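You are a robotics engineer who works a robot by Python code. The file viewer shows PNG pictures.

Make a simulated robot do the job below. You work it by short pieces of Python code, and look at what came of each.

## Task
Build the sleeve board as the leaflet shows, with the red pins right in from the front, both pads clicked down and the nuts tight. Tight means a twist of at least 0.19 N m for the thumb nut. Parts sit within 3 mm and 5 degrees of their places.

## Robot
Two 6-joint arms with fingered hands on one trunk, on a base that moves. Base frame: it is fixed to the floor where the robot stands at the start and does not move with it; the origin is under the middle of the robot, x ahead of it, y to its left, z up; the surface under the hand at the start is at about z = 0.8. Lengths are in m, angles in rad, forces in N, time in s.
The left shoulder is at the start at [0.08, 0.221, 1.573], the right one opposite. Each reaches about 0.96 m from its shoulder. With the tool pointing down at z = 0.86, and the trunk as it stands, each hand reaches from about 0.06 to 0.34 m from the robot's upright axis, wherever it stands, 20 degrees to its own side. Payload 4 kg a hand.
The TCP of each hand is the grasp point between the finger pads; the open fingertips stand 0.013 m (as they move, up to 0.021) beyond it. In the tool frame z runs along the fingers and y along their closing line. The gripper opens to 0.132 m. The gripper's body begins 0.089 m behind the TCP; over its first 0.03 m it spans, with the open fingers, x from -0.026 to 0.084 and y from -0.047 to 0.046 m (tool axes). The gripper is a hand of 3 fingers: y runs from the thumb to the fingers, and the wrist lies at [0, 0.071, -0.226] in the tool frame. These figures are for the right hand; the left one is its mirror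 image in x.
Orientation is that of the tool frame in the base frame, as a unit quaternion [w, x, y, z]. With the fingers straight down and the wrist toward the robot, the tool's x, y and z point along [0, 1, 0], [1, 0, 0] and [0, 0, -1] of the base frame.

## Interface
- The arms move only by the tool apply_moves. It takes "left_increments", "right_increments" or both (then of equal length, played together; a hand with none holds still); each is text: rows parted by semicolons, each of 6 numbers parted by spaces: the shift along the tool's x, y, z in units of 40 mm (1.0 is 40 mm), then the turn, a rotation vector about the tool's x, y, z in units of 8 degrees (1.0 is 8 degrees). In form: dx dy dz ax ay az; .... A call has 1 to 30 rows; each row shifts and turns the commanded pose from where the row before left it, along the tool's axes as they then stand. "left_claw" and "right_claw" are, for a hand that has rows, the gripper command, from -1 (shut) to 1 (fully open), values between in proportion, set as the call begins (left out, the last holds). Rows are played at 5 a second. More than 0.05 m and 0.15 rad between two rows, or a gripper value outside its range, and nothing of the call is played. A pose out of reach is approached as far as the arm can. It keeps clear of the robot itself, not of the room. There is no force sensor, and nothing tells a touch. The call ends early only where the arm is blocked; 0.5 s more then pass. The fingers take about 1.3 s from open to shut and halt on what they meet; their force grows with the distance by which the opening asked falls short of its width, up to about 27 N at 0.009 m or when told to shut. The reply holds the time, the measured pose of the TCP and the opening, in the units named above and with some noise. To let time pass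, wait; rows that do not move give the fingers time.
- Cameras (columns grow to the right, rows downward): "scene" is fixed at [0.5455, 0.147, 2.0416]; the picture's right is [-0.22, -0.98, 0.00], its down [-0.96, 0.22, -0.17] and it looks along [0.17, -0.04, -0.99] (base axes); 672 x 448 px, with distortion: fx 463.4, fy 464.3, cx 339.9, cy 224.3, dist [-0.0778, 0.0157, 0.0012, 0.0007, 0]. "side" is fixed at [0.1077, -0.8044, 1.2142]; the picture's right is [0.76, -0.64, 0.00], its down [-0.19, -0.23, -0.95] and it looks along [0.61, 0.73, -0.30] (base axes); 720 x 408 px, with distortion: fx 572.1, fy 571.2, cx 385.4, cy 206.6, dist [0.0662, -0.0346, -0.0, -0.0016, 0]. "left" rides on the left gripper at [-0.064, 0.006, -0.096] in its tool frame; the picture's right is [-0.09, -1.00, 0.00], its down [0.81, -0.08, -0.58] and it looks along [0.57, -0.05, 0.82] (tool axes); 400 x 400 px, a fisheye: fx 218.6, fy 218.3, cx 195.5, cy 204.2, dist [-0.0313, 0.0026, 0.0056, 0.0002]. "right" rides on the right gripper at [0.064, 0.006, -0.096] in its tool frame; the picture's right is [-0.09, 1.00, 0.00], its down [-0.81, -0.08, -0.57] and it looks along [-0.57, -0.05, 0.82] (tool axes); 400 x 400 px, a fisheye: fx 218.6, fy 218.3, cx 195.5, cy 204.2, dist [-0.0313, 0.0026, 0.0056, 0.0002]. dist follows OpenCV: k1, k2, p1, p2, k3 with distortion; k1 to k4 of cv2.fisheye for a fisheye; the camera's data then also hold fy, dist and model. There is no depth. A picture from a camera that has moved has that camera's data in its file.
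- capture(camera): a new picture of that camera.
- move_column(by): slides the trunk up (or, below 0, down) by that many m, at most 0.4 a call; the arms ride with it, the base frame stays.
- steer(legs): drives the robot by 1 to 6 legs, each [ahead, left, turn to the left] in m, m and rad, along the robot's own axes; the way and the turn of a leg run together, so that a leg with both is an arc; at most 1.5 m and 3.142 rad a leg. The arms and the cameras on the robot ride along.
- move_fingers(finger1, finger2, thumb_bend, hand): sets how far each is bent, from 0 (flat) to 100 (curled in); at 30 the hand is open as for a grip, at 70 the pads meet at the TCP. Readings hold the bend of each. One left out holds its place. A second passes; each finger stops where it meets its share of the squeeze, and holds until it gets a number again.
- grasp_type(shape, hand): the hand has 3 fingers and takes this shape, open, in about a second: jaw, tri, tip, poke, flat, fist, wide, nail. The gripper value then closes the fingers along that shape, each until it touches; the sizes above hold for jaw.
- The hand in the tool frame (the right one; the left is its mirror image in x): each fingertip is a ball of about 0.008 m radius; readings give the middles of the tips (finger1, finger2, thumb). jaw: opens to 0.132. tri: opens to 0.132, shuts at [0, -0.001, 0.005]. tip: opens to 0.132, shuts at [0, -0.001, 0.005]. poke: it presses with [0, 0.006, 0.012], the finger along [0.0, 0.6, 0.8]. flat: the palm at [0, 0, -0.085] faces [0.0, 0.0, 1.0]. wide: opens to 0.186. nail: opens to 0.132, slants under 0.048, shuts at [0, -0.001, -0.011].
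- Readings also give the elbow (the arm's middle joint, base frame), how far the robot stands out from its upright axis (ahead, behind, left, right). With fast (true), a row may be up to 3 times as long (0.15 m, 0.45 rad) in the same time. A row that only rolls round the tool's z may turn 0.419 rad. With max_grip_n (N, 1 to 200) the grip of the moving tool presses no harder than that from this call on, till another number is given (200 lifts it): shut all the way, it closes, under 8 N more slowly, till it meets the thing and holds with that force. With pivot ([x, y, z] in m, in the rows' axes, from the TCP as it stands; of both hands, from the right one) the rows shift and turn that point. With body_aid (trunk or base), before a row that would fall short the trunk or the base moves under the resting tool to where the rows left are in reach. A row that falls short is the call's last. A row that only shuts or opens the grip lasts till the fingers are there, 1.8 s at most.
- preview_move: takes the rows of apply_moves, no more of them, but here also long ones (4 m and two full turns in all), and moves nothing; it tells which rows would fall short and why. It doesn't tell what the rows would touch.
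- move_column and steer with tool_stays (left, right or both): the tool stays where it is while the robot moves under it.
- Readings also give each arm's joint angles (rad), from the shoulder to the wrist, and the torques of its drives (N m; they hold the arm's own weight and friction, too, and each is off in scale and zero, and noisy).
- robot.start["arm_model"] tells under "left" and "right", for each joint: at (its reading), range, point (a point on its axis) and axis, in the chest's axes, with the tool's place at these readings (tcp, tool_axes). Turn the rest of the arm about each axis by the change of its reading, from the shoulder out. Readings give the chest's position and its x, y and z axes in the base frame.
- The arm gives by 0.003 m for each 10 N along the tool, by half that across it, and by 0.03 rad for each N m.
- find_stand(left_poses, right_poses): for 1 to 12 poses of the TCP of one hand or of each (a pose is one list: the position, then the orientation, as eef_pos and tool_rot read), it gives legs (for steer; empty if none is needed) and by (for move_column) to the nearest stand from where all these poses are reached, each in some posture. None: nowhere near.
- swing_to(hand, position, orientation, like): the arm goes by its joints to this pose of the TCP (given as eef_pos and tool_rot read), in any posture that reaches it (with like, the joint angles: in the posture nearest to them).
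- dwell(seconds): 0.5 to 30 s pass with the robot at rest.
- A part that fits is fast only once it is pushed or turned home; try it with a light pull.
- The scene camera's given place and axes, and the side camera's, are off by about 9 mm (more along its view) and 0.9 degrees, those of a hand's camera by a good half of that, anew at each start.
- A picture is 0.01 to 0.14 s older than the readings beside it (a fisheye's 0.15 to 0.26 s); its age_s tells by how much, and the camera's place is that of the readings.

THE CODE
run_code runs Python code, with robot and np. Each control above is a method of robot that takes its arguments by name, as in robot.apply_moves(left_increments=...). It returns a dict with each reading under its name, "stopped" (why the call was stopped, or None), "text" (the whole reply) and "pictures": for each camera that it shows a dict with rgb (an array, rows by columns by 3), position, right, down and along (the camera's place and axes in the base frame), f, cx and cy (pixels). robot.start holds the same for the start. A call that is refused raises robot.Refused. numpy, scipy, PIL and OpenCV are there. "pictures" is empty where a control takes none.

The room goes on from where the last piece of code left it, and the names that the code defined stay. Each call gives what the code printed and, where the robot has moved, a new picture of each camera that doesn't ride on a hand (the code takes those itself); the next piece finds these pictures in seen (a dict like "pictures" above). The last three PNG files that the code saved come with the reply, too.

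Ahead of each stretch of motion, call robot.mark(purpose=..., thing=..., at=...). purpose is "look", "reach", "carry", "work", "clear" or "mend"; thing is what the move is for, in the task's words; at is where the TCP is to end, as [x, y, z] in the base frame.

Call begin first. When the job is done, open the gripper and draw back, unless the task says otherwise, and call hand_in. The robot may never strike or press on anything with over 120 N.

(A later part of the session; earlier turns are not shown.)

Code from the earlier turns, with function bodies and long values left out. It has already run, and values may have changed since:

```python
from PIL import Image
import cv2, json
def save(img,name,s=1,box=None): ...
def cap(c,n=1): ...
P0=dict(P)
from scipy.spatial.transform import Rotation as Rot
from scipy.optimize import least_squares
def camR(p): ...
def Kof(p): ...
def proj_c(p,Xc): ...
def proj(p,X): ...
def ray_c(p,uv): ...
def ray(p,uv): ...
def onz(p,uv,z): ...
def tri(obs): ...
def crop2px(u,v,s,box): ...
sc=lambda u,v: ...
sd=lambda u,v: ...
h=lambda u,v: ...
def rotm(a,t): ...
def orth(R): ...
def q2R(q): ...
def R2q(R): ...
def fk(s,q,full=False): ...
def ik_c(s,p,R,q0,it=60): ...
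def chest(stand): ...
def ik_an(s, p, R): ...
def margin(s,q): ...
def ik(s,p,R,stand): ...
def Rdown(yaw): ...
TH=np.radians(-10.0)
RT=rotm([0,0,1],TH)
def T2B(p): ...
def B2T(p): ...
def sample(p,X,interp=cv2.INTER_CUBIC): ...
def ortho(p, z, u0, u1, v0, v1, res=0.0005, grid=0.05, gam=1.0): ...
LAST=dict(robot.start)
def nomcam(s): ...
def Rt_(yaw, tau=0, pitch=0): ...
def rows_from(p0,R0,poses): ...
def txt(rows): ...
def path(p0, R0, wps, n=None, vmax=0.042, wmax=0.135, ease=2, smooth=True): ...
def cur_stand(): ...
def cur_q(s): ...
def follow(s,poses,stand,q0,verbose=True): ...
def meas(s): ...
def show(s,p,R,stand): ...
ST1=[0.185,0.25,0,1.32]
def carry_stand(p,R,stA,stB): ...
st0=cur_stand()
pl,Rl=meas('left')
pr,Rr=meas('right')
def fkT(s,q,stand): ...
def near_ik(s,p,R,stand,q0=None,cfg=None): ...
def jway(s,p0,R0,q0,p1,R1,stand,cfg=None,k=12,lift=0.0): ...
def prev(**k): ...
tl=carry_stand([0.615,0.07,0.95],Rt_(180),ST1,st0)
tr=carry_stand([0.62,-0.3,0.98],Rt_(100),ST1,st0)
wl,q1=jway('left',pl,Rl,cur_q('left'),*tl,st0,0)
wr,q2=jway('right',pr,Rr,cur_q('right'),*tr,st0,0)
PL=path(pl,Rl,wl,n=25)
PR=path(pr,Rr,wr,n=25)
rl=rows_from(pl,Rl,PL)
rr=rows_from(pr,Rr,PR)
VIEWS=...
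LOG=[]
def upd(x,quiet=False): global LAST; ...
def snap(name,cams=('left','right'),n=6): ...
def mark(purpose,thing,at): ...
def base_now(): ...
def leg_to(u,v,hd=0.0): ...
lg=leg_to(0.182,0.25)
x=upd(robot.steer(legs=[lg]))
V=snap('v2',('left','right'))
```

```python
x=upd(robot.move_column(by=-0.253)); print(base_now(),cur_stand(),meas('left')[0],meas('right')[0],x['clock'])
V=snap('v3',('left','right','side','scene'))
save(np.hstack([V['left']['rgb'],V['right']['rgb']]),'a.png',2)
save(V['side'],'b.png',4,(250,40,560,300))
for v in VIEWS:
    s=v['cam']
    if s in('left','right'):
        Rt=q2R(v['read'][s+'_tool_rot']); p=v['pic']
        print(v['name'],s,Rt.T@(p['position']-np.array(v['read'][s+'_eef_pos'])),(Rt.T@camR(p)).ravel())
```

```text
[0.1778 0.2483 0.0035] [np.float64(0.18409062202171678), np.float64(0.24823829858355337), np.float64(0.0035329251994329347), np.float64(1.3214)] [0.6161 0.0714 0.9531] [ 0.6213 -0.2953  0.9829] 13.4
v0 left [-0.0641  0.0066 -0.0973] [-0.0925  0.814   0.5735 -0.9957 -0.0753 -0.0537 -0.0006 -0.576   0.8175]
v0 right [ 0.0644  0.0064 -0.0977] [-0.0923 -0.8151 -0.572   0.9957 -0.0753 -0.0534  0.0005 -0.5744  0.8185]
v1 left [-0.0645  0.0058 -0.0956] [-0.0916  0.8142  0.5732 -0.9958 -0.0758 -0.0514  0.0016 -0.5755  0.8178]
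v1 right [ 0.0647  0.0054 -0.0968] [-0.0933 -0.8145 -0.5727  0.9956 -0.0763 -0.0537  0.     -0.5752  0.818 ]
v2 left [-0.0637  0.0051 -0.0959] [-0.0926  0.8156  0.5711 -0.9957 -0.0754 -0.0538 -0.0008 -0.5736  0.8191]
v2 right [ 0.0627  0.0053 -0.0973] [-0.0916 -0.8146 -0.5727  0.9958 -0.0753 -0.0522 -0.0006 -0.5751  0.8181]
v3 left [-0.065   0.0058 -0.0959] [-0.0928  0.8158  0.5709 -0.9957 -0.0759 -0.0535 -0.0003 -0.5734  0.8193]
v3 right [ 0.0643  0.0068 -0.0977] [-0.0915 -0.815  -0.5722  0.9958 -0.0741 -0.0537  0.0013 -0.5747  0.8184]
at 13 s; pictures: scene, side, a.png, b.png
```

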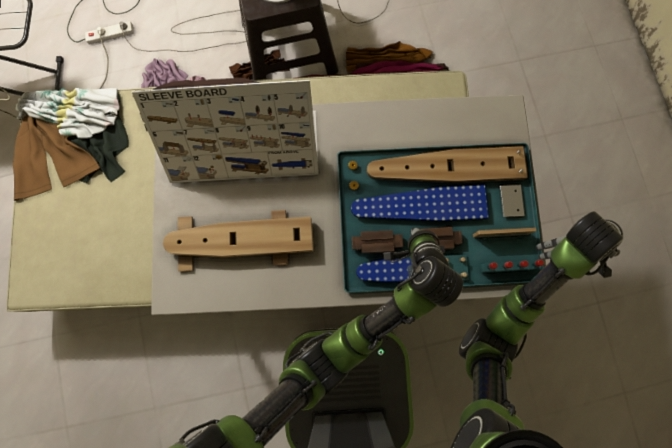

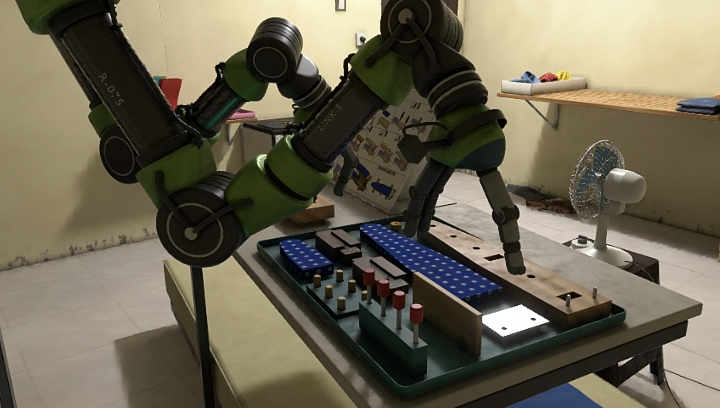

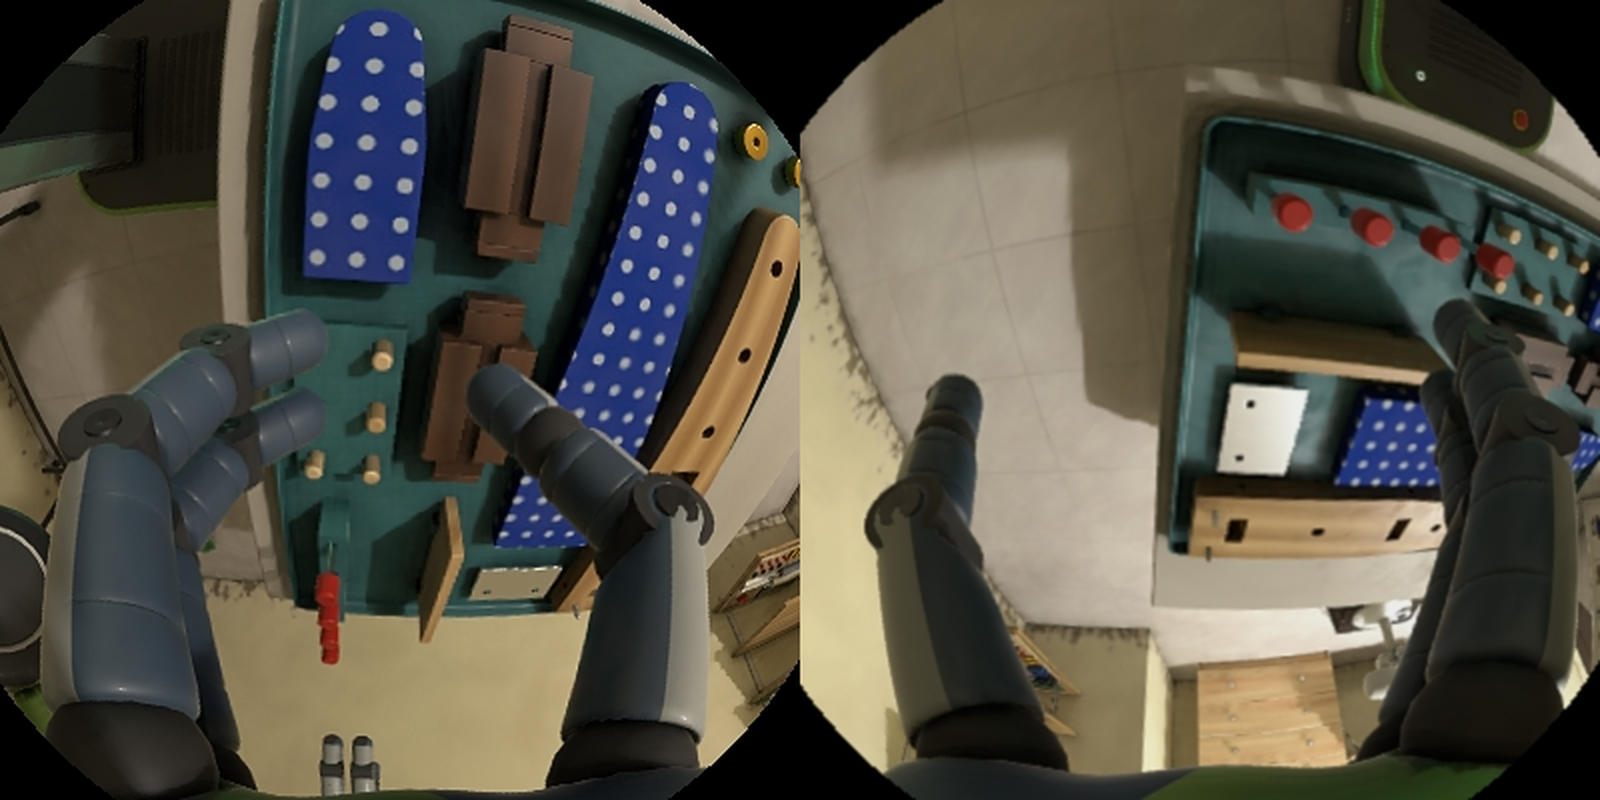

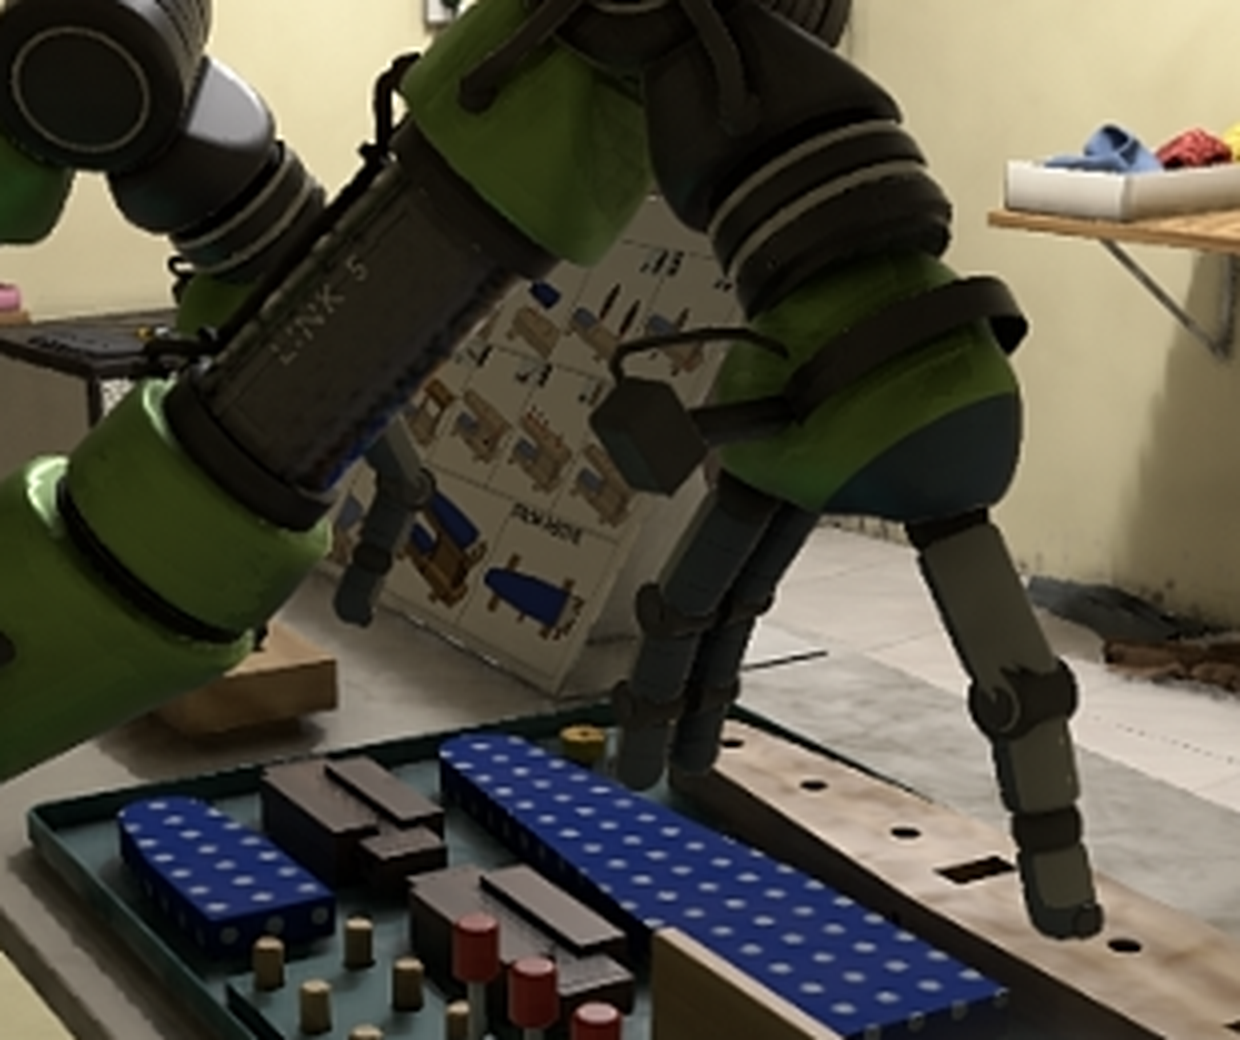

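```python
def vi(name,cam): return [i for i,v in enumerate(VIEWS) if v['name']==name and v['cam']==cam][0]
CAL={c:np.zeros(6) for c in ['left','right','scene','side']}
def fixp(p,cam,cal=None):
    # corrected camera, in table frame
    k=CAL[cam] if cal is None else cal
    R=camR(p); R2=RT.T@R@Rot.from_rotvec(k[3:]).as_matrix()
    q=dict(p); q['position']=B2T(p['position']+R@k[:3]); q['right'],q['down'],q['along']=R2.T
    return q
def cv_(i): return fixp(VIEWS[i]['pic'],VIEWS[i]['cam'])
OBS={}
def add(name,cam,s,off=0,box=(0,0),**k):
    for n,(u,v) in k.items(): OBS[(vi(name,cam),n)]=(np.array(crop2px(u-off,v,s,box)),1.0)
add('v1','left',2,h1=(747,173),h2=(731,217),h3=(712,261),h4=(670,349),nb=(738,108),na=(764,131),pn=(569,372),pf=(597,384))
add('v1','right',2,800,h4=(1323,467),h3=(1392,482),h2=(1419,488),pn=(1304,389),pf=(1291,413))
add('v2','left',2,h1=(622,200),h2=(610,255),h3=(596,308),h4=(566,402),nb=(599,128),na=(641,143),pn=(459,441))
add('v2','right',2,800,h4=(1278,390),h3=(1369,397),h2=(1409,400),pn=(1228,296),pf=(1225,327))
add('v3','left',2,h1=(776,268),h2=(744,355),h3=(708,432),nb=(756,142),pn=(486,593),pf=(532,591))
add('v3','right',2,800,h4=(1318,531),h3=(1436,527),pn=(1251,404),pf=(1238,458))
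add('v0','right',2.5,h3=(848,172),h2=(862,67),pn=(570,475),pf=(649,482))
add('v0','left',2.5,na=(430,20),nb=(508,27),b1=(488,668),b2=(509,621))
add('v1','scene',5,0,(325,130),h4=(788,167),h3=(537,180),h2=(411,185),h1=(283,191),na=(139,174),nb=(145,276))
add('v1','scene',6,0,(150,190),b1=(176,311),b2=(330,301))
add('v1','side',3,0,(220,150),h4=(932,379),h3=(768,294),h2=(699,259),h1=(638,227),na=(596,207),nb=(527,220),b1=(122,68),b2=(151,85),pn=(851,534),pf=(940,507))
PTS={}
def bundle(pose_sig=None,verbose=True):
    from scipy.sparse import lil_matrix
    names=sorted({n for (i,n) in OBS if sum(1 for (j,m) in OBS if m==n)>=2})
    for n in names:
        if n not in PTS: PTS[n]=tri([(cv_(i),o[0]) for (i,m),o in OBS.items() if m==n])[0]
    cams=list(CAL); vs=sorted({i for (i,n) in OBS if n in names})
    ni={n:k for k,n in enumerate(names)}
    by={i:[(ni[n],o[0],o[1]) for (j,n),o in OBS.items() if j==i and n in ni] for i in vs}
    by={i:(np.array([a[0] for a in b]),np.array([a[1] for a in b]),np.array([a[2] for a in b])) for i,b in by.items()}
    hv=[i for i in vs if VIEWS[i]['cam'] in('left','right')] if pose_sig else []
    x0=np.r_[np.concatenate([CAL[c] for c in cams]),np.concatenate([PTS[n] for n in names]),np.zeros(6*len(hv))]
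    N=len(names)
    def res(x,parts=False):
        X=x[24:24+3*N].reshape(-1,3); r=[]; d={}
        for i in vs:
            c=VIEWS[i]['cam']; k=x[6*cams.index(c):6*cams.index(c)+6].copy()
            if i in hv: k=k+x[24+3*N+6*hv.index(i):][:6]
            e=proj(fixp(VIEWS[i]['pic'],c,k),X[by[i][0]])-by[i][1]; d[i]=e
            r.append((e/by[i][2][:,None]).ravel())
        if parts: return d
        for j,c in enumerate(cams):
            sg=np.r_[[0.004]*3,[0.007]*3] if c in('left','right') else np.r_[[0.009]*3,[0.015]*3]
            r.append(x[6*j:6*j+6]/sg)
        if hv: r.append((x[24+3*N:].reshape(-1,6)/np.r_[[pose_sig[0]]*3,[pose_sig[1]]*3]).ravel())
        return np.concatenate(r)
    so=least_squares(res,x0,loss='soft_l1',f_scale=2.0,x_scale=0.001,max_nfev=30)
    x=so.x; cov=np.linalg.inv(so.jac.T@so.jac); sd_=np.sqrt(np.diag(cov))
    for j,c in enumerate(cams):
        CAL[c]=x[6*j:6*j+6].copy()
        if verbose: print(c,(CAL[c]*1000).round(2),'+-',(sd_[6*j:6*j+6]*1000).round(2))
    for n in names: PTS[n]=x[24+3*ni[n]:][:3].copy()
    d=res(x,True)
    if verbose:
        for i in vs: print(VIEWS[i]['name'],VIEWS[i]['cam'],len(d[i]),'rms %.2f'%np.sqrt((d[i]**2).mean()),'mean',d[i].mean(0).round(2),(x[24+3*N+6*hv.index(i):][:6]*1000).round(2) if i in hv else '')
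    return {(i,names[k]):e for i in vs for k,e in zip(by[i][0],d[i])}
E=bundle()
for n in PTS: print(n,PTS[n])
```

```text
left [-0.91  1.11  4.42  3.22 -0.87  2.57] +- [1.7  2.33 2.64 3.34 3.62 2.82]
right [-4.26  5.41  2.17  2.11 -3.55 -2.22] +- [1.67 2.36 2.78 3.76 3.7  4.24]
scene [-3.58 -0.24 -3.98  1.63 -9.17  2.87] +- [8.28 8.09 7.15 6.48 6.5  5.09]
side [ 4.94 -0.21 -3.84  0.12 -5.37  2.35] +- [5.95 6.71 6.39 5.74 4.89 8.47]
v0 left 4 rms 0.24 mean [-0.01  0.16] 
v0 right 4 rms 0.49 mean [-0.1   0.12] 
v1 left 8 rms 0.48 mean [0.36 0.03] 
v1 right 5 rms 0.87 mean [ 0.2  -0.66] 
v1 scene 8 rms 0.19 mean [-0.01 -0.  ] 
v1 side 10 rms 0.22 mean [-0.01 -0.  ] 
v2 left 7 rms 0.42 mean [-0.49 -0.16] 
v2 right 5 rms 1.17 mean [-0.2 -0.4] 
v3 left 6 rms 0.19 mean [0.12 0.07] 
v3 right 4 rms 0.63 mean [-0.07  0.72] 
b1 [0.6987 0.6724 0.8452]
b2 [0.6997 0.6031 0.845 ]
h1 [0.8755 0.1245 0.8291]
h2 [0.8755 0.0548 0.8295]
h3 [ 0.8753 -0.0155  0.8289]
h4 [ 0.8757 -0.1564  0.8273]
na [0.8919 0.2012 0.8192]
nb [0.8338 0.2014 0.8191]
pf [ 0.7952 -0.2466  0.8153]
pn [ 0.7424 -0.2454  0.8159]
at 13 s; pictures: none, as the robot has not moved
```

```python
from scipy import ndimage as ndi
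def patch(p,c,half,res=0.0002,e1=(0,-1,0),e2=(-1,0,0),interp=cv2.INTER_CUBIC,f32=True):
    if np.isscalar(half): half=(half,half)
    a=np.arange(-half[0],half[0]+1e-9,res); b=np.arange(-half[1],half[1]+1e-9,res); A,B=np.meshgrid(a,b)
    X=np.array(c,float)+A[...,None]*np.array(e1,float)+B[...,None]*np.array(e2,float)
    uv=proj(p,X.reshape(-1,3)).reshape(*A.shape,2).astype(np.float32)
    im=cv2.remap(p['rgb'].astype(np.float32),uv[...,0],uv[...,1],interp)
    return im,X,uv
def lin(x): return (np.clip(x,0,255)/255.)**2.2
def blob(p,c,rad,kind,half=None,e1=(0,-1,0),e2=(-1,0,0),tol=0.35,it=2):
    half=half or rad*1.9; c=np.array(c,float)
    for k in range(it):
        im,X,uv=patch(p,c,half,half/40,e1,e2)
        H,W=p['rgb'].shape[:2]
        if uv.min()<1 or uv[...,0].max()>W-2 or uv[...,1].max()>H-2: return None
        if p['model']=='fisheye' and np.hypot(uv[...,0]-p['cx'],uv[...,1]-p['cy']).max()>228: return None
        if kind=='dot': g=im[...,0]+im[...,1]
        elif kind=='dark': g=-im.sum(-1)
        elif kind=='bright': g=im.sum(-1)
        else: g=kind(im)
        r=np.linalg.norm(X-c,axis=-1)
        hi=np.percentile(g[r<rad*1.0],85); lo=np.median(g[(r>rad*1.5)&(r<half)])
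        if hi-lo<25: return None
        m=(g>(hi+lo)/2); lab,n=ndi.label(m)
        ids=lab[r<rad*0.9]; ids=ids[ids>0]
        if not len(ids): return None
        mm=ndi.binary_fill_holes(lab==np.bincount(ids).argmax())
        c=X[mm].mean(0)
    if mm[0].any() or mm[-1].any() or mm[:,0].any() or mm[:,-1].any(): return None
    rr=np.sqrt(mm.sum()/np.pi)*half/40
    if abs(rr/rad-1)>tol: return None
    w=np.linalg.eigvalsh(np.cov(np.array(np.nonzero(mm))))
    if w[1]/w[0]>2.2: return None
    return c,rr,im
def ortho2(p,z,u0,u1,v0,v1,res=0.0005,grid=0.05,gam=1.0):
    vs=np.arange(v1,v0,-res); us=np.arange(u1,u0,-res)
    V,U=np.meshgrid(vs,us); im=sample(p,np.stack([U,V,np.full_like(U,z)],-1))
    if gam!=1: im=(255*(im/255.)**gam).astype(np.uint8)
    im=np.ascontiguousarray(im)
    if grid:
        for v in np.arange(np.ceil(v0/grid)*grid,v1,grid):
            x=int(round((v1-v)/res)); im[::5,x:x+1]=(255,255,0); cv2.putText(im,'%.3f'%v,(x+2,12),0,0.4,(255,255,255),1)
        for u in np.arange(np.ceil(u0/grid)*grid,u1,grid):
            y=int(round((u1-u)/res)); im[y:y+1,::5]=(255,255,0); cv2.putText(im,'%.3f'%u,(2,y-2),0,0.4,(255,255,255),1)
    return im
ims=[ortho2(cv_(vi(*k)),0.828,0.55,0.83,-0.2,0.25,0.0007) for k in [('v2','left'),('v3','left'),('v0','right'),('v1','scene')]]
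save(np.vstack([np.hstack(ims[:2]),np.hstack(ims[2:])]),'a.png')
```

```text
at 13 s; pictures: a.png
```

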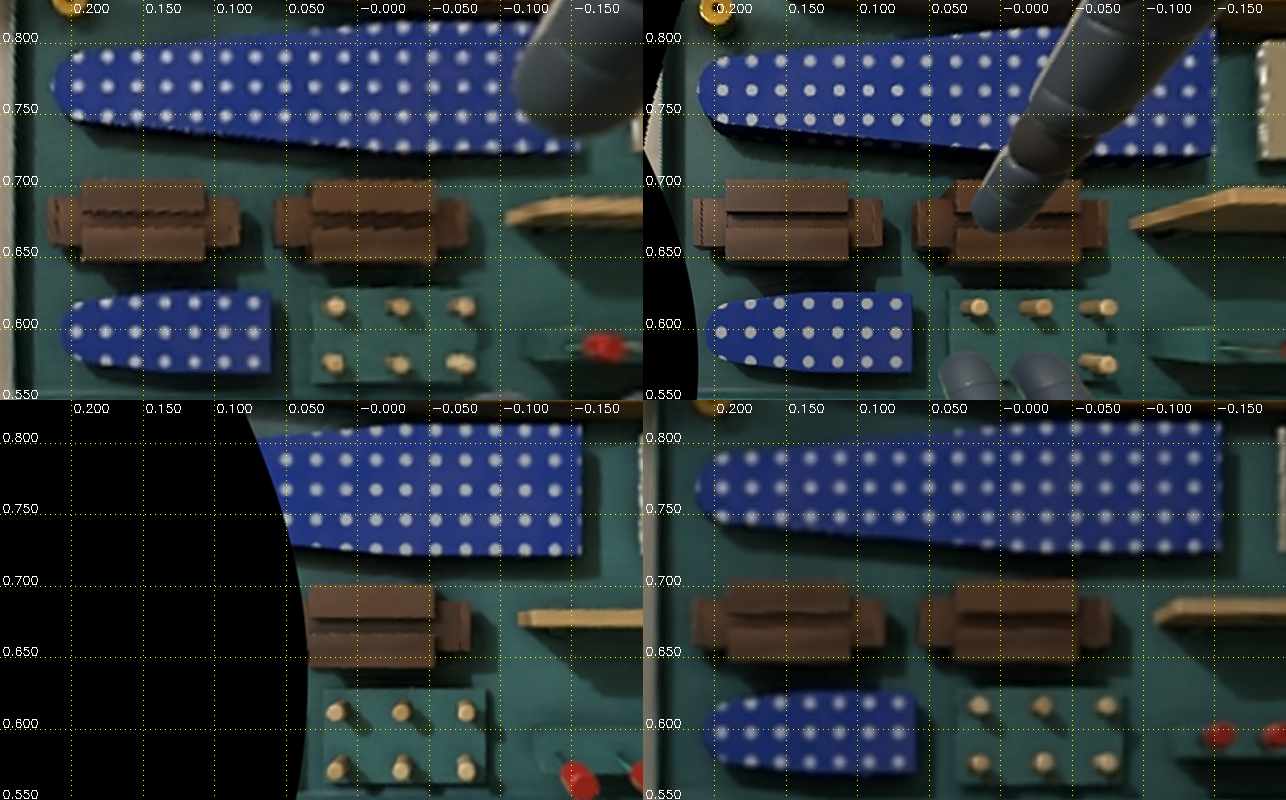

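```python
FEAT={}
for j in range(1,16):
    for i in (-1,0,1):
        if i!=0 and j<2: continue
        n='L%d_%d'%(j,i); PTS[n]=np.array([0.769+0.0208*i,0.2045-0.0208*j,0.828]); FEAT[n]=(0.0042,'dot')
for j in range(0,7):
    for i in (-1,0,1):
        if i!=0 and j<4: continue
        n='S%d_%d'%(j,i); PTS[n]=np.array([0.5975+0.0208*i,0.1965-0.0208*j,0.828]); FEAT[n]=(0.0042,'dot')
for n in ['h1','h2','h3','h4','b1','b2']: FEAT[n]=(0.006,'dark')
for n in ['pn','pf']: FEAT[n]=(0.003,'dark')
for n in ['na','nb']: FEAT[n]=(0.003,'dark')
def autoobs(idx,names=None,maxd=0.006,sig=0.25):
    for i in idx:
        p=cv_(i); cnt=0
        for n,(rad,kind) in FEAT.items():
            if names is not None and not names(n): continue
            c=PTS[n]; d=c-p['position']; 
            if d@p['along']<0.02: continue
            inc=abs(d[2])/np.linalg.norm(d)
            if inc<0.4 : continue
            b=blob(p,c,rad,kind,half=(rad*1.9 if rad>0.0035 else rad*2.6),tol=0.45 if rad>0.0035 else 0.6)
            if b is not None and kind=='dot':
                m=np.median(b[2].reshape(-1,3),0)
                if m[2]<m[0]*1.25: b=None
            if b is not None and np.linalg.norm(b[0]-c)<maxd:
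                OBS[(i,n)]=(proj(p,b[0])[0],sig/inc if kind=='dot' else 1.3*sig/inc); cnt+=1
            elif (i,n) in OBS and kind=='dot': del OBS[(i,n)]
        print(VIEWS[i]['name'],VIEWS[i]['cam'],cnt,end='; ')
    print()
idx=[i for i,v in enumerate(VIEWS) if v['cam'] in('left','right')]+[vi('v1','scene')]
autoobs(idx)
E=bundle()
autoobs(idx,maxd=0.003)
E=bundle()
bad=[(VIEWS[k[0]]['name'],VIEWS[k[0]]['cam'],k[1],e.round(1)) for k,e in E.items() if np.linalg.norm(e)>0.9]; print(bad)
```

```text
v0 left 4; v0 right 3; v1 left 18; v1 right 4; v2 left 20; v2 right 18; v3 left 22; v3 right 5; v1 scene 23; 
left [-0.82 -1.15  6.57  2.15 -5.51  7.21] +- [0.65 1.54 2.1  0.67 0.89 0.81]
right [-3.76  2.55  7.78  1.54 -5.68 -0.22] +- [0.87 1.77 2.23 2.09 1.96 1.77]
scene [-11.49   0.02 -13.02   2.13  -4.33  11.94] +- [6.57 7.07 3.66 5.6  5.25 1.55]
side [ 2.33  2.12 -5.07 -1.32 -1.67  7.02] +- [5.36 6.32 5.95 5.3  4.36 6.78]
v0 left 4 rms 0.19 mean [-0.08  0.11] 
v0 right 4 rms 0.41 mean [0.11 0.44] 
v1 left 21 rms 0.28 mean [ 0.24 -0.04] 
v1 right 5 rms 0.62 mean [ 0.39 -0.11] 
v1 scene 23 rms 0.07 mean [0.01 0.  ] 
v1 side 10 rms 0.25 mean [0. 0.] 
v2 left 20 rms 0.17 mean [-0.12  0.02] 
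v2 right 18 rms 0.22 mean [-0.04 -0.09] 
v3 left 19 rms 0.15 mean [ 0.03 -0.03] 
v3 right 4 rms 0.50 mean [-0.21  0.39] 
v0 left 4; v0 right 3; v1 left 18; v1 right 7; v2 left 20; v2 right 18; v3 left 18; v3 right 3; v1 scene 23; 
left [-0.85 -1.15  6.45  2.12 -5.43  7.16] +- [0.64 1.5  2.05 0.66 0.89 0.8 ]
right [-3.96  2.24  7.47  0.64 -5.28 -0.09] +- [0.83 1.7  2.2  1.96 1.76 1.64]
scene [-11.82  -0.06 -13.08   2.04  -4.12  11.83] +- [6.58 7.08 3.64 5.6  5.26 1.54]
side [ 2.11  2.35 -5.15 -1.01 -1.57  6.41] +- [5.35 6.31 5.95 5.29 4.35 6.76]
v0 left 4 rms 0.20 mean [-0.08  0.13] 
v0 right 4 rms 0.43 mean [0.15 0.46] 
v1 left 21 rms 0.28 mean [ 0.25 -0.04] 
v1 right 9 rms 0.48 mean [ 0.26 -0.03] 
v1 scene 23 rms 0.07 mean [0.01 0.  ] 
v1 side 10 rms 0.25 mean [0. 0.] 
v2 left 20 rms 0.17 mean [-0.13  0.01] 
v2 right 18 rms 0.23 mean [-0.07 -0.11] 
v3 left 19 rms 0.15 mean [ 0.03 -0.03] 
v3 right 4 rms 0.47 mean [-0.18  0.39] 
[('v0', 'right', 'h2', array([0.1, 1. ])), ('v1', 'right', 'h2', array([ 0.3, -1.6])), ('v3', 'right', 'h3', array([0.1, 1. ]))]
at 13 s; pictures: none, as the robot has not moved
```

```python
i=vi('v2','left'); p=cv_(i)
print([(n,PTS[n].round(4)) for n in FEAT if (i,n) in OBS])
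im=ortho2(p,0.828,0.55,0.83,-0.2,0.25,0.0004,grid=0)
for n in FEAT:
    c=PTS[n]; cv2.circle(im,(int(round((0.25-c[1])/0.0004)),int(round((0.83-c[0])/0.0004))),4,(0,255,0) if (i,n) in OBS else (255,0,0),1)
save(im,'a.png')
```

```text
[('S0_0', array([0.5974, 0.1983, 0.8167])), ('S1_0', array([0.5972, 0.1772, 0.8164])), ('S2_0', array([0.597 , 0.1562, 0.8164])), ('S3_0', array([0.5968, 0.1351, 0.8169])), ('S4_-1', array([0.5755, 0.114 , 0.8171])), ('S4_0', array([0.5966, 0.1139, 0.8172])), ('S4_1', array([0.6178, 0.1137, 0.8171])), ('S5_-1', array([0.5754, 0.0929, 0.8175])), ('S5_0', array([0.5964, 0.0928, 0.8174])), ('S5_1', array([0.6176, 0.0925, 0.8172])), ('S6_-1', array([0.5752, 0.0719, 0.8178])), ('S6_0', array([0.5962, 0.0717, 0.8176])), ('S6_1', array([0.6173, 0.0715, 0.8174])), ('h1', array([0.877 , 0.1229, 0.8244])), ('h2', array([0.8762, 0.0527, 0.8246])), ('h3', array([ 0.8757, -0.0176,  0.8242])), ('h4', array([ 0.875 , -0.159 ,  0.8238])), ('pn', array([ 0.7406, -0.2466,  0.8113])), ('na', array([0.8945, 0.2009, 0.8149])), ('nb', array([0.8361, 0.2009, 0.8152]))]
at 13 s; pictures: a.png
```

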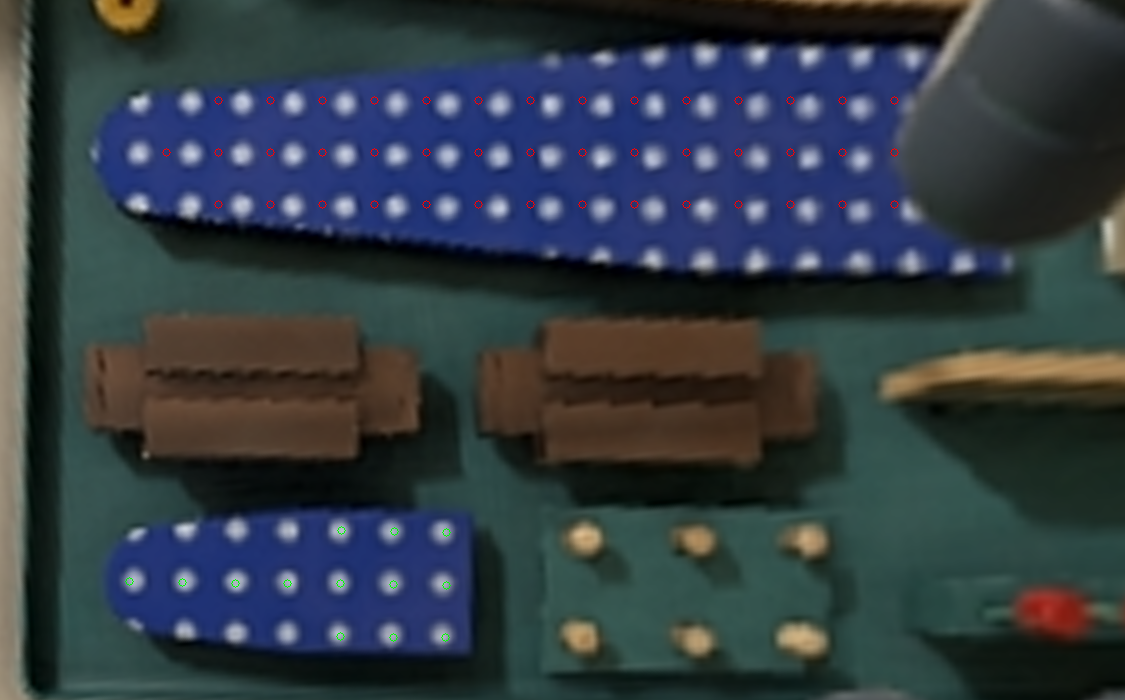

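```python
for j in range(1,16):
    for i in (-1,0,1):
        n='L%d_%d'%(j,i)
        if n in PTS: PTS[n]=np.array([0.7695+0.0212*i-0.0002*j,0.1965-0.0212*j,0.817])
autoobs(idx); E=bundle(verbose=False); autoobs(idx,maxd=0.003); E=bundle()
bad=[(VIEWS[k[0]]['name'],VIEWS[k[0]]['cam'],k[1],e.round(1)) for k,e in E.items() if np.linalg.norm(e)>0.9]; print(bad)
def mount(s):
    sg=1 if s=='right' else -1
    pos=np.array([sg*0.0642,0.00595,-0.0965]); al=np.array([-sg*0.5724,-0.0531,0.8182]); al/=np.linalg.norm(al)
    rt=np.cross(al,[0,0,-1.]); rt/=np.linalg.norm(rt); dn=np.cross(al,rt)
    return pos,np.array([rt,dn,al]).T
print(mount('left'),mount('right'))
def toolpose(p,s):  # raw picture data -> tool pose in table frame
    pos,Rm=mount(s); R=RT.T@camR(p)@Rm.T; return B2T(p['position'])-R@pos,R
def toolcam(p,s,cal=None):  # camera in tool frame
    k=CAL[s] if cal is None else cal; pos,Rm=mount(s); q=dict(p); q['position']=pos+Rm@k[:3]
    q['right'],q['down'],q['along']=(Rm@Rot.from_rotvec(k[3:]).as_matrix()).T; return q
def sphere_outline(p,c,r,n=60):
    d=np.array(c)-p['position']; L=np.linalg.norm(d); d/=L; a=np.cross(d,[0.3,0.5,0.1]); a/=np.linalg.norm(a); b=np.cross(d,a)
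    t=np.linspace(0,2*np.pi,n); al=np.arcsin(r/L)
    return p['position']+L*(np.cos(al)*d+np.sin(al)*(np.cos(t)[:,None]*a+np.sin(t)[:,None]*b))
def draw(p,curves,box,s=6,gam=1.0,col=(0,255,0)):
    im=Image.fromarray(p['rgb']).crop(box); im=np.array(im.resize((im.width*s,im.height*s),Image.BICUBIC))
    if gam!=1: im=(255*(im/255.)**gam).astype(np.uint8)
    for c in curves:
        uv=(proj(p,c)-np.array(box[:2])+0.5)*s-0.5
        if len(uv)==1: cv2.circle(im,tuple((uv[0]*16).astype(int).tolist()),32,(255,0,0),1,cv2.LINE_AA,4)
        else: cv2.polylines(im,[(uv*16).astype(np.int32)],False,col,1,cv2.LINE_AA,4)
    return im
ims=[]
for nm,s in [('v0','left'),('v1','left'),('v1','right')]:
    v=VIEWS[vi(nm,s)]; q=toolcam(v['pic'],s)
    ims.append(draw(q,[sphere_outline(q,c,0.008) for c in v['read'][s+'_fingertips']],(30,135,370,235),4,0.7))
save(np.vstack(ims),'a.png')
```

```text
v0 left 4; v0 right 28; v1 left 61; v1 right 30; v2 left 62; v2 right 46; v3 left 49; v3 right 14; v1 scene 66; 
v0 left 2; v0 right 28; v1 left 60; v1 right 29; v2 left 62; v2 right 46; v3 left 49; v3 right 13; v1 scene 66; 
left [-1.28 -3.95  7.46  2.42 -4.75  9.56] +- [0.43 1.13 1.54 0.45 0.59 0.53]
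right [-3.99  0.61  9.24  1.58 -4.45  3.94] +- [0.42 1.2  1.49 0.93 0.93 1.08]
scene [-10.7   -0.58 -15.47   1.9   -6.71  13.68] +- [5.3  6.7  2.72 5.28 4.22 1.09]
side [-1.25  4.61 -4.78 -1.68  1.3   2.62] +- [5.3  6.34 5.89 5.24 4.26 6.72]
v0 left 4 rms 0.86 mean [-0.09  0.89] 
v0 right 29 rms 0.14 mean [0.   0.05] 
v1 left 63 rms 0.20 mean [ 0.21 -0.02] 
v1 right 30 rms 0.24 mean [0.23 0.15] 
v1 scene 66 rms 0.09 mean [0.01 0.  ] 
v1 side 10 rms 0.37 mean [ 0.   -0.01] 
v2 left 62 rms 0.16 mean [-0.15  0.05] 
v2 right 46 rms 0.19 mean [-0.11 -0.12] 
v3 left 50 rms 0.16 mean [ 0.02 -0.05] 
v3 right 14 rms 0.33 mean [-0.06  0.35] 
[('v0', 'left', 'na', array([-0.2,  1.7])), ('v0', 'left', 'nb', array([-0.1,  1.8])), ('v1', 'side', 'nb', array([-0.1, -0.9])), ('v3', 'left', 'nb', array([0.9, 0.7])), ('v3', 'right', 'h3', array([0.1, 0.9]))]
(array([-0.0642,  0.006 , -0.0965]), array([[ 0.0924, -0.8147,  0.5724],
       [ 0.9957,  0.0756, -0.0531],
       [ 0.    ,  0.5749,  0.8182]])) (array([ 0.0642,  0.006 , -0.0965]), array([[ 0.0924,  0.8147, -0.5724],
       [-0.9957,  0.0756, -0.0531],
       [ 0.    ,  0.5749,  0.8182]]))
at 13 s; pictures: a.png
```

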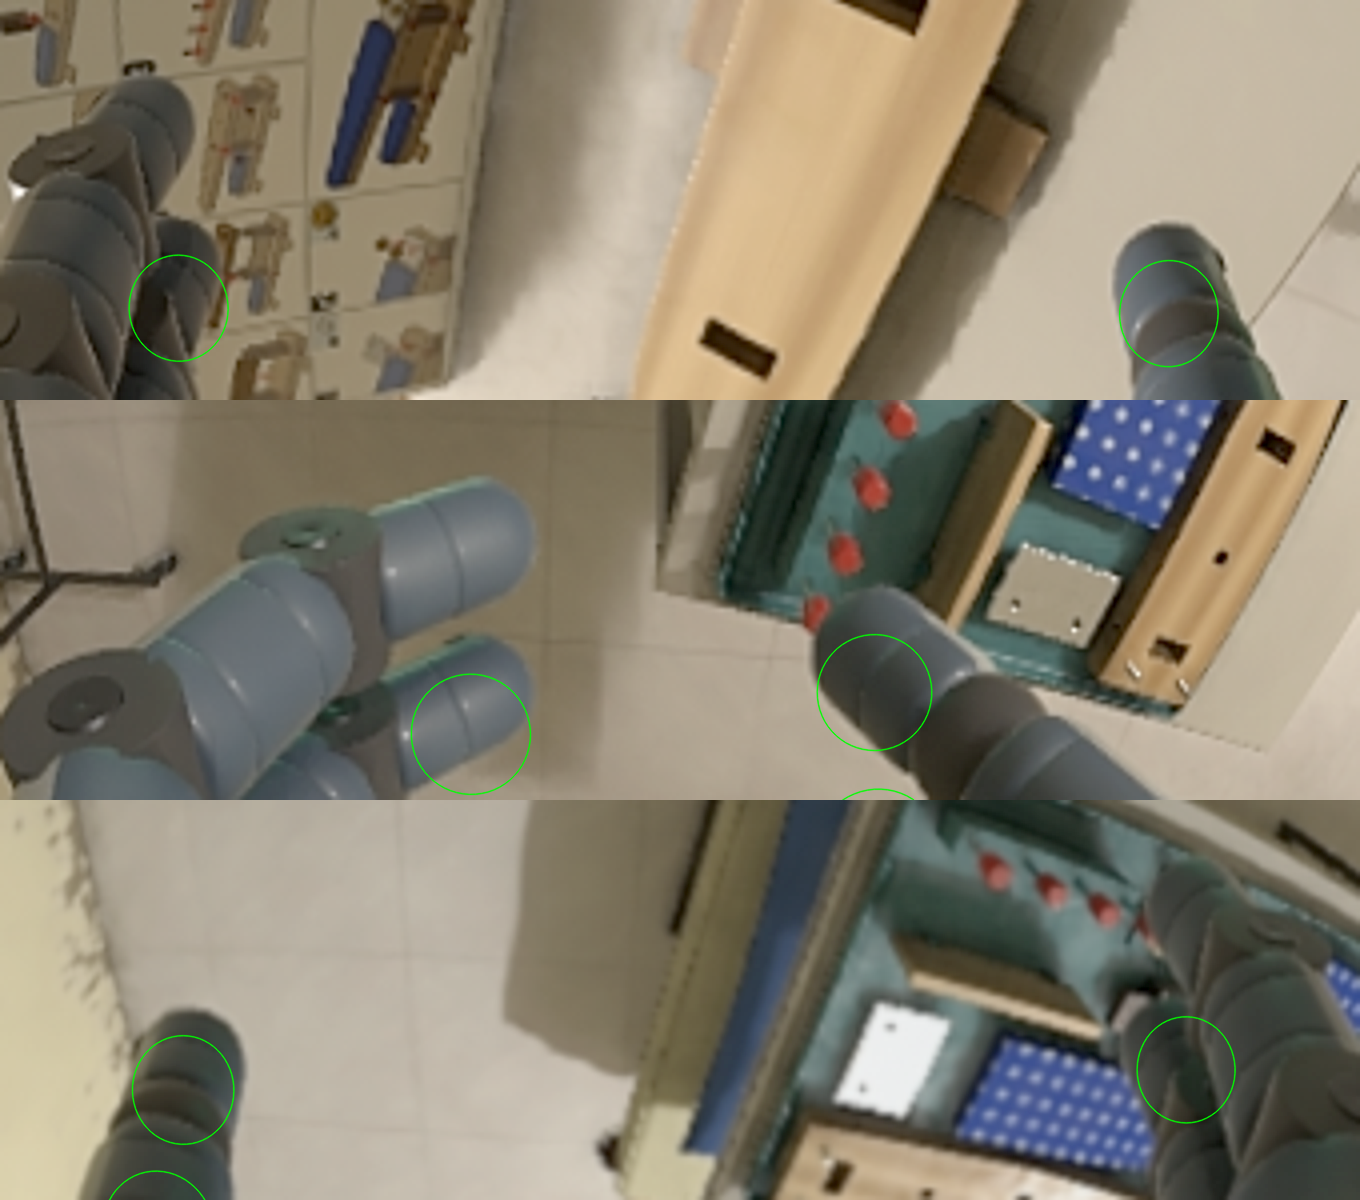

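```python
def mount(s):
    sg=1 if s=='right' else -1
    pos=np.array([sg*0.0642,0.00595,-0.0965]); al=np.array([-sg*0.5724,-0.0531,0.8182]); al/=np.linalg.norm(al)
    rt=np.cross(al,[0,0,1.]); rt/=np.linalg.norm(rt); dn=np.cross(al,rt)
    return pos,np.array([rt,dn,al]).T
print(mount('left'),mount('right'))
ims=[]
for nm,s in [('v0','left'),('v1','left'),('v1','right')]:
    v=VIEWS[vi(nm,s)]; q=toolcam(v['pic'],s,np.zeros(6))
    ims.append(draw(q,[sphere_outline(q,c,0.008) for c in v['read'][s+'_fingertips']],(30,135,370,235),4,0.7))
save(np.vstack(ims),'a.png')
```

```text
(array([-0.0642,  0.006 , -0.0965]), array([[-0.0924,  0.8147,  0.5724],
       [-0.9957, -0.0756, -0.0531],
       [ 0.    , -0.5749,  0.8182]])) (array([ 0.0642,  0.006 , -0.0965]), array([[-0.0924, -0.8147, -0.5724],
       [ 0.9957, -0.0756, -0.0531],
       [ 0.    , -0.5749,  0.8182]]))
at 13 s; pictures: a.png
```

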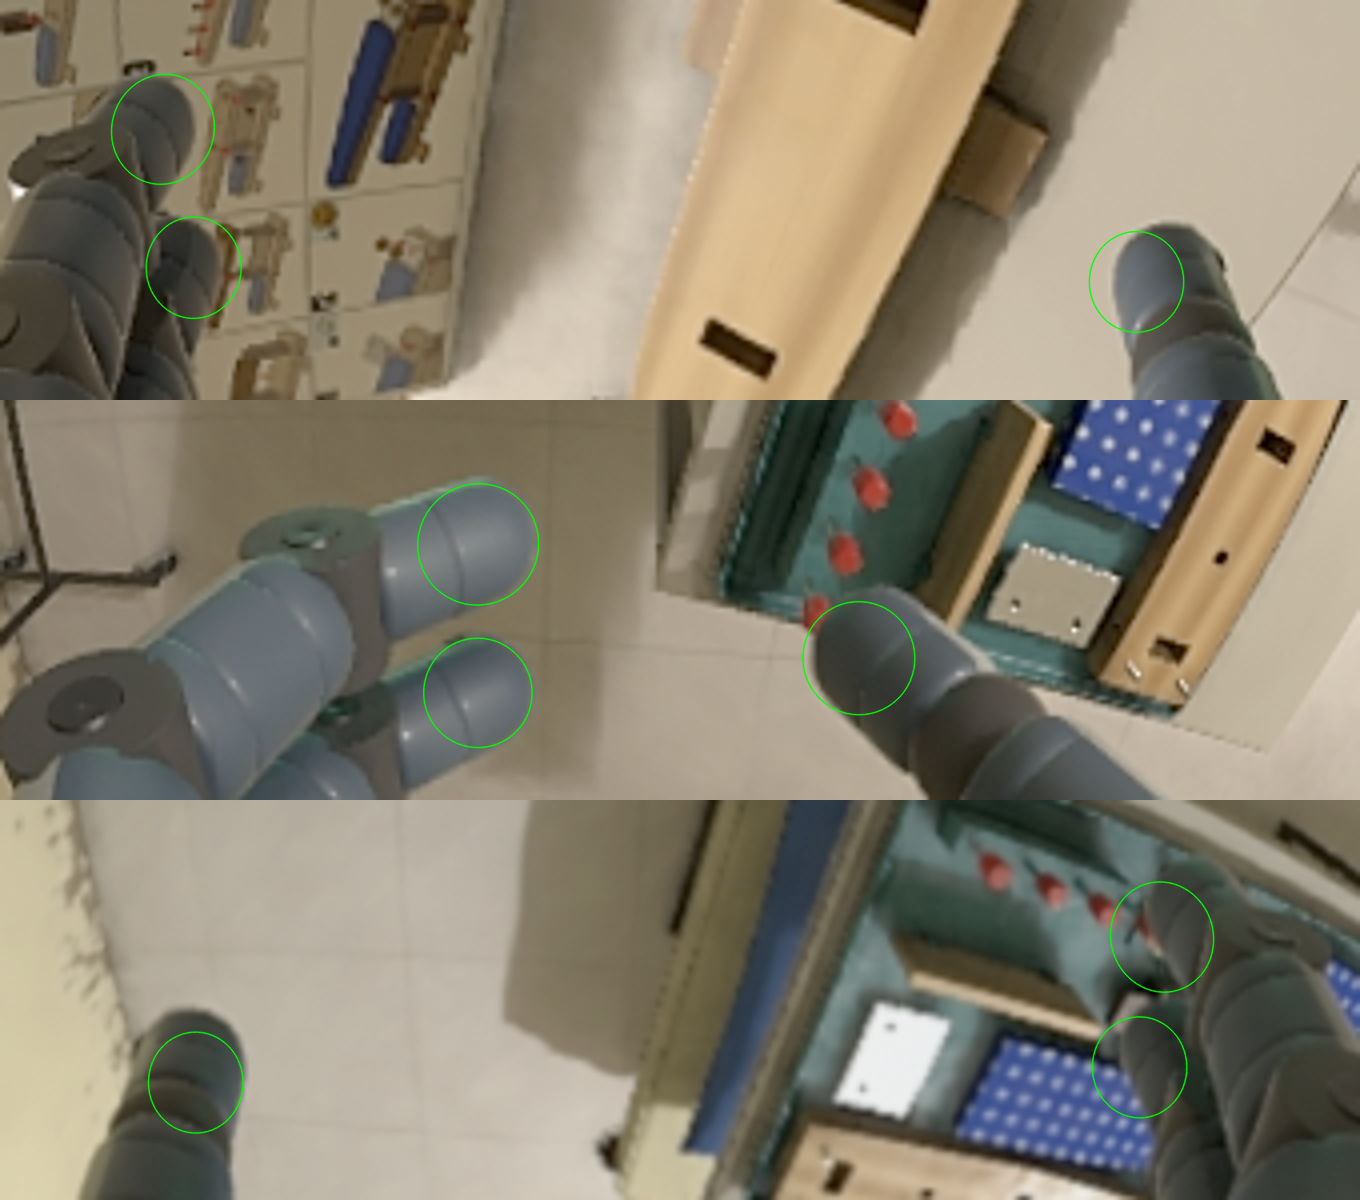

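```python
ims=[]
for nm,s in [('v0','left'),('v1','left'),('v1','right')]:
    v=VIEWS[vi(nm,s)]; q=toolcam(v['pic'],s)
    ims.append(draw(q,[sphere_outline(q,c,0.008) for c in v['read'][s+'_fingertips']],(30,135,370,235),4,0.7))
save(np.vstack(ims),'a.png')
C0={k:v.copy() for k,v in CAL.items()}; PT0={k:v.copy() for k,v in PTS.items()}
E=bundle(pose_sig=(0.0004,0.001))
print({n:PTS[n] for n in ['b1','b2','h1','h2','h3','h4','na','nb','pn','pf','S0_0','S6_0','L1_0','L15_0']})
```

```text
left [-2.06  1.14  4.24  2.09 -1.21  4.71] +- [0.99 1.77 2.2  1.92 2.09 1.82]
right [-3.88  2.29  4.01 -4.44 -3.18  1.94] +- [0.93 1.76 2.31 2.07 1.93 2.12]
scene [-10.22   0.96 -15.14   2.45  -5.12   7.41] +- [5.5  6.67 3.55 5.3  4.39 1.98]
side [ 3.15 -0.66 -4.96 -0.45 -3.62  1.6 ] +- [5.43 6.29 5.94 5.22 4.48 6.91]
v0 left 4 rms 0.11 mean [-0.02  0.05] [-0.02  0.08  0.16 -0.33 -0.06  0.02]
v0 right 29 rms 0.06 mean [-0.    0.01] [ 0.13  0.02  0.3  -0.47  0.13 -0.12]
v1 left 63 rms 0.10 mean [ 0. -0.] [ 0.5  -0.01 -0.01  0.21  1.14  0.69]
v1 right 30 rms 0.10 mean [ 0.01 -0.01] [ 0.09 -0.09 -0.01  0.28  0.28 -0.31]
v1 scene 66 rms 0.04 mean [0. 0.] 
v1 side 10 rms 0.23 mean [-0.  0.] 
v2 left 62 rms 0.07 mean [-0.  0.] [-0.32 -0.12  0.14  0.14 -0.84 -0.81]
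v2 right 46 rms 0.07 mean [-0.   -0.01] [-0.19 -0.44 -0.11  1.53 -0.48 -0.27]
v3 left 50 rms 0.07 mean [0.01 0.  ] [-0.13  0.06 -0.26  0.02 -0.17  0.17]
v3 right 14 rms 0.13 mean [-0.01  0.11] [-0.07  0.59 -0.12 -1.35 -0.01  0.79]
{'b1': array([0.7004, 0.6784, 0.8434]), 'b2': array([0.7014, 0.6084, 0.8429]), 'h1': array([0.8757, 0.1236, 0.829 ]), 'h2': array([0.8755, 0.0534, 0.8289]), 'h3': array([ 0.8754, -0.0169,  0.829 ]), 'h4': array([ 0.8751, -0.1578,  0.8287]), 'na': array([0.8932, 0.2017, 0.8186]), 'nb': array([0.8349, 0.2014, 0.8188]), 'pn': array([ 0.7411, -0.2458,  0.8157]), 'pf': array([ 0.7957, -0.2461,  0.8152]), 'S0_0': array([0.5965, 0.1969, 0.8234]), 'S6_0': array([0.5957, 0.0716, 0.8232]), 'L1_0': array([0.7701, 0.1747, 0.8232]), 'L15_0': array([ 0.7689, -0.1184,  0.8233])}
at 13 s; pictures: a.png
```

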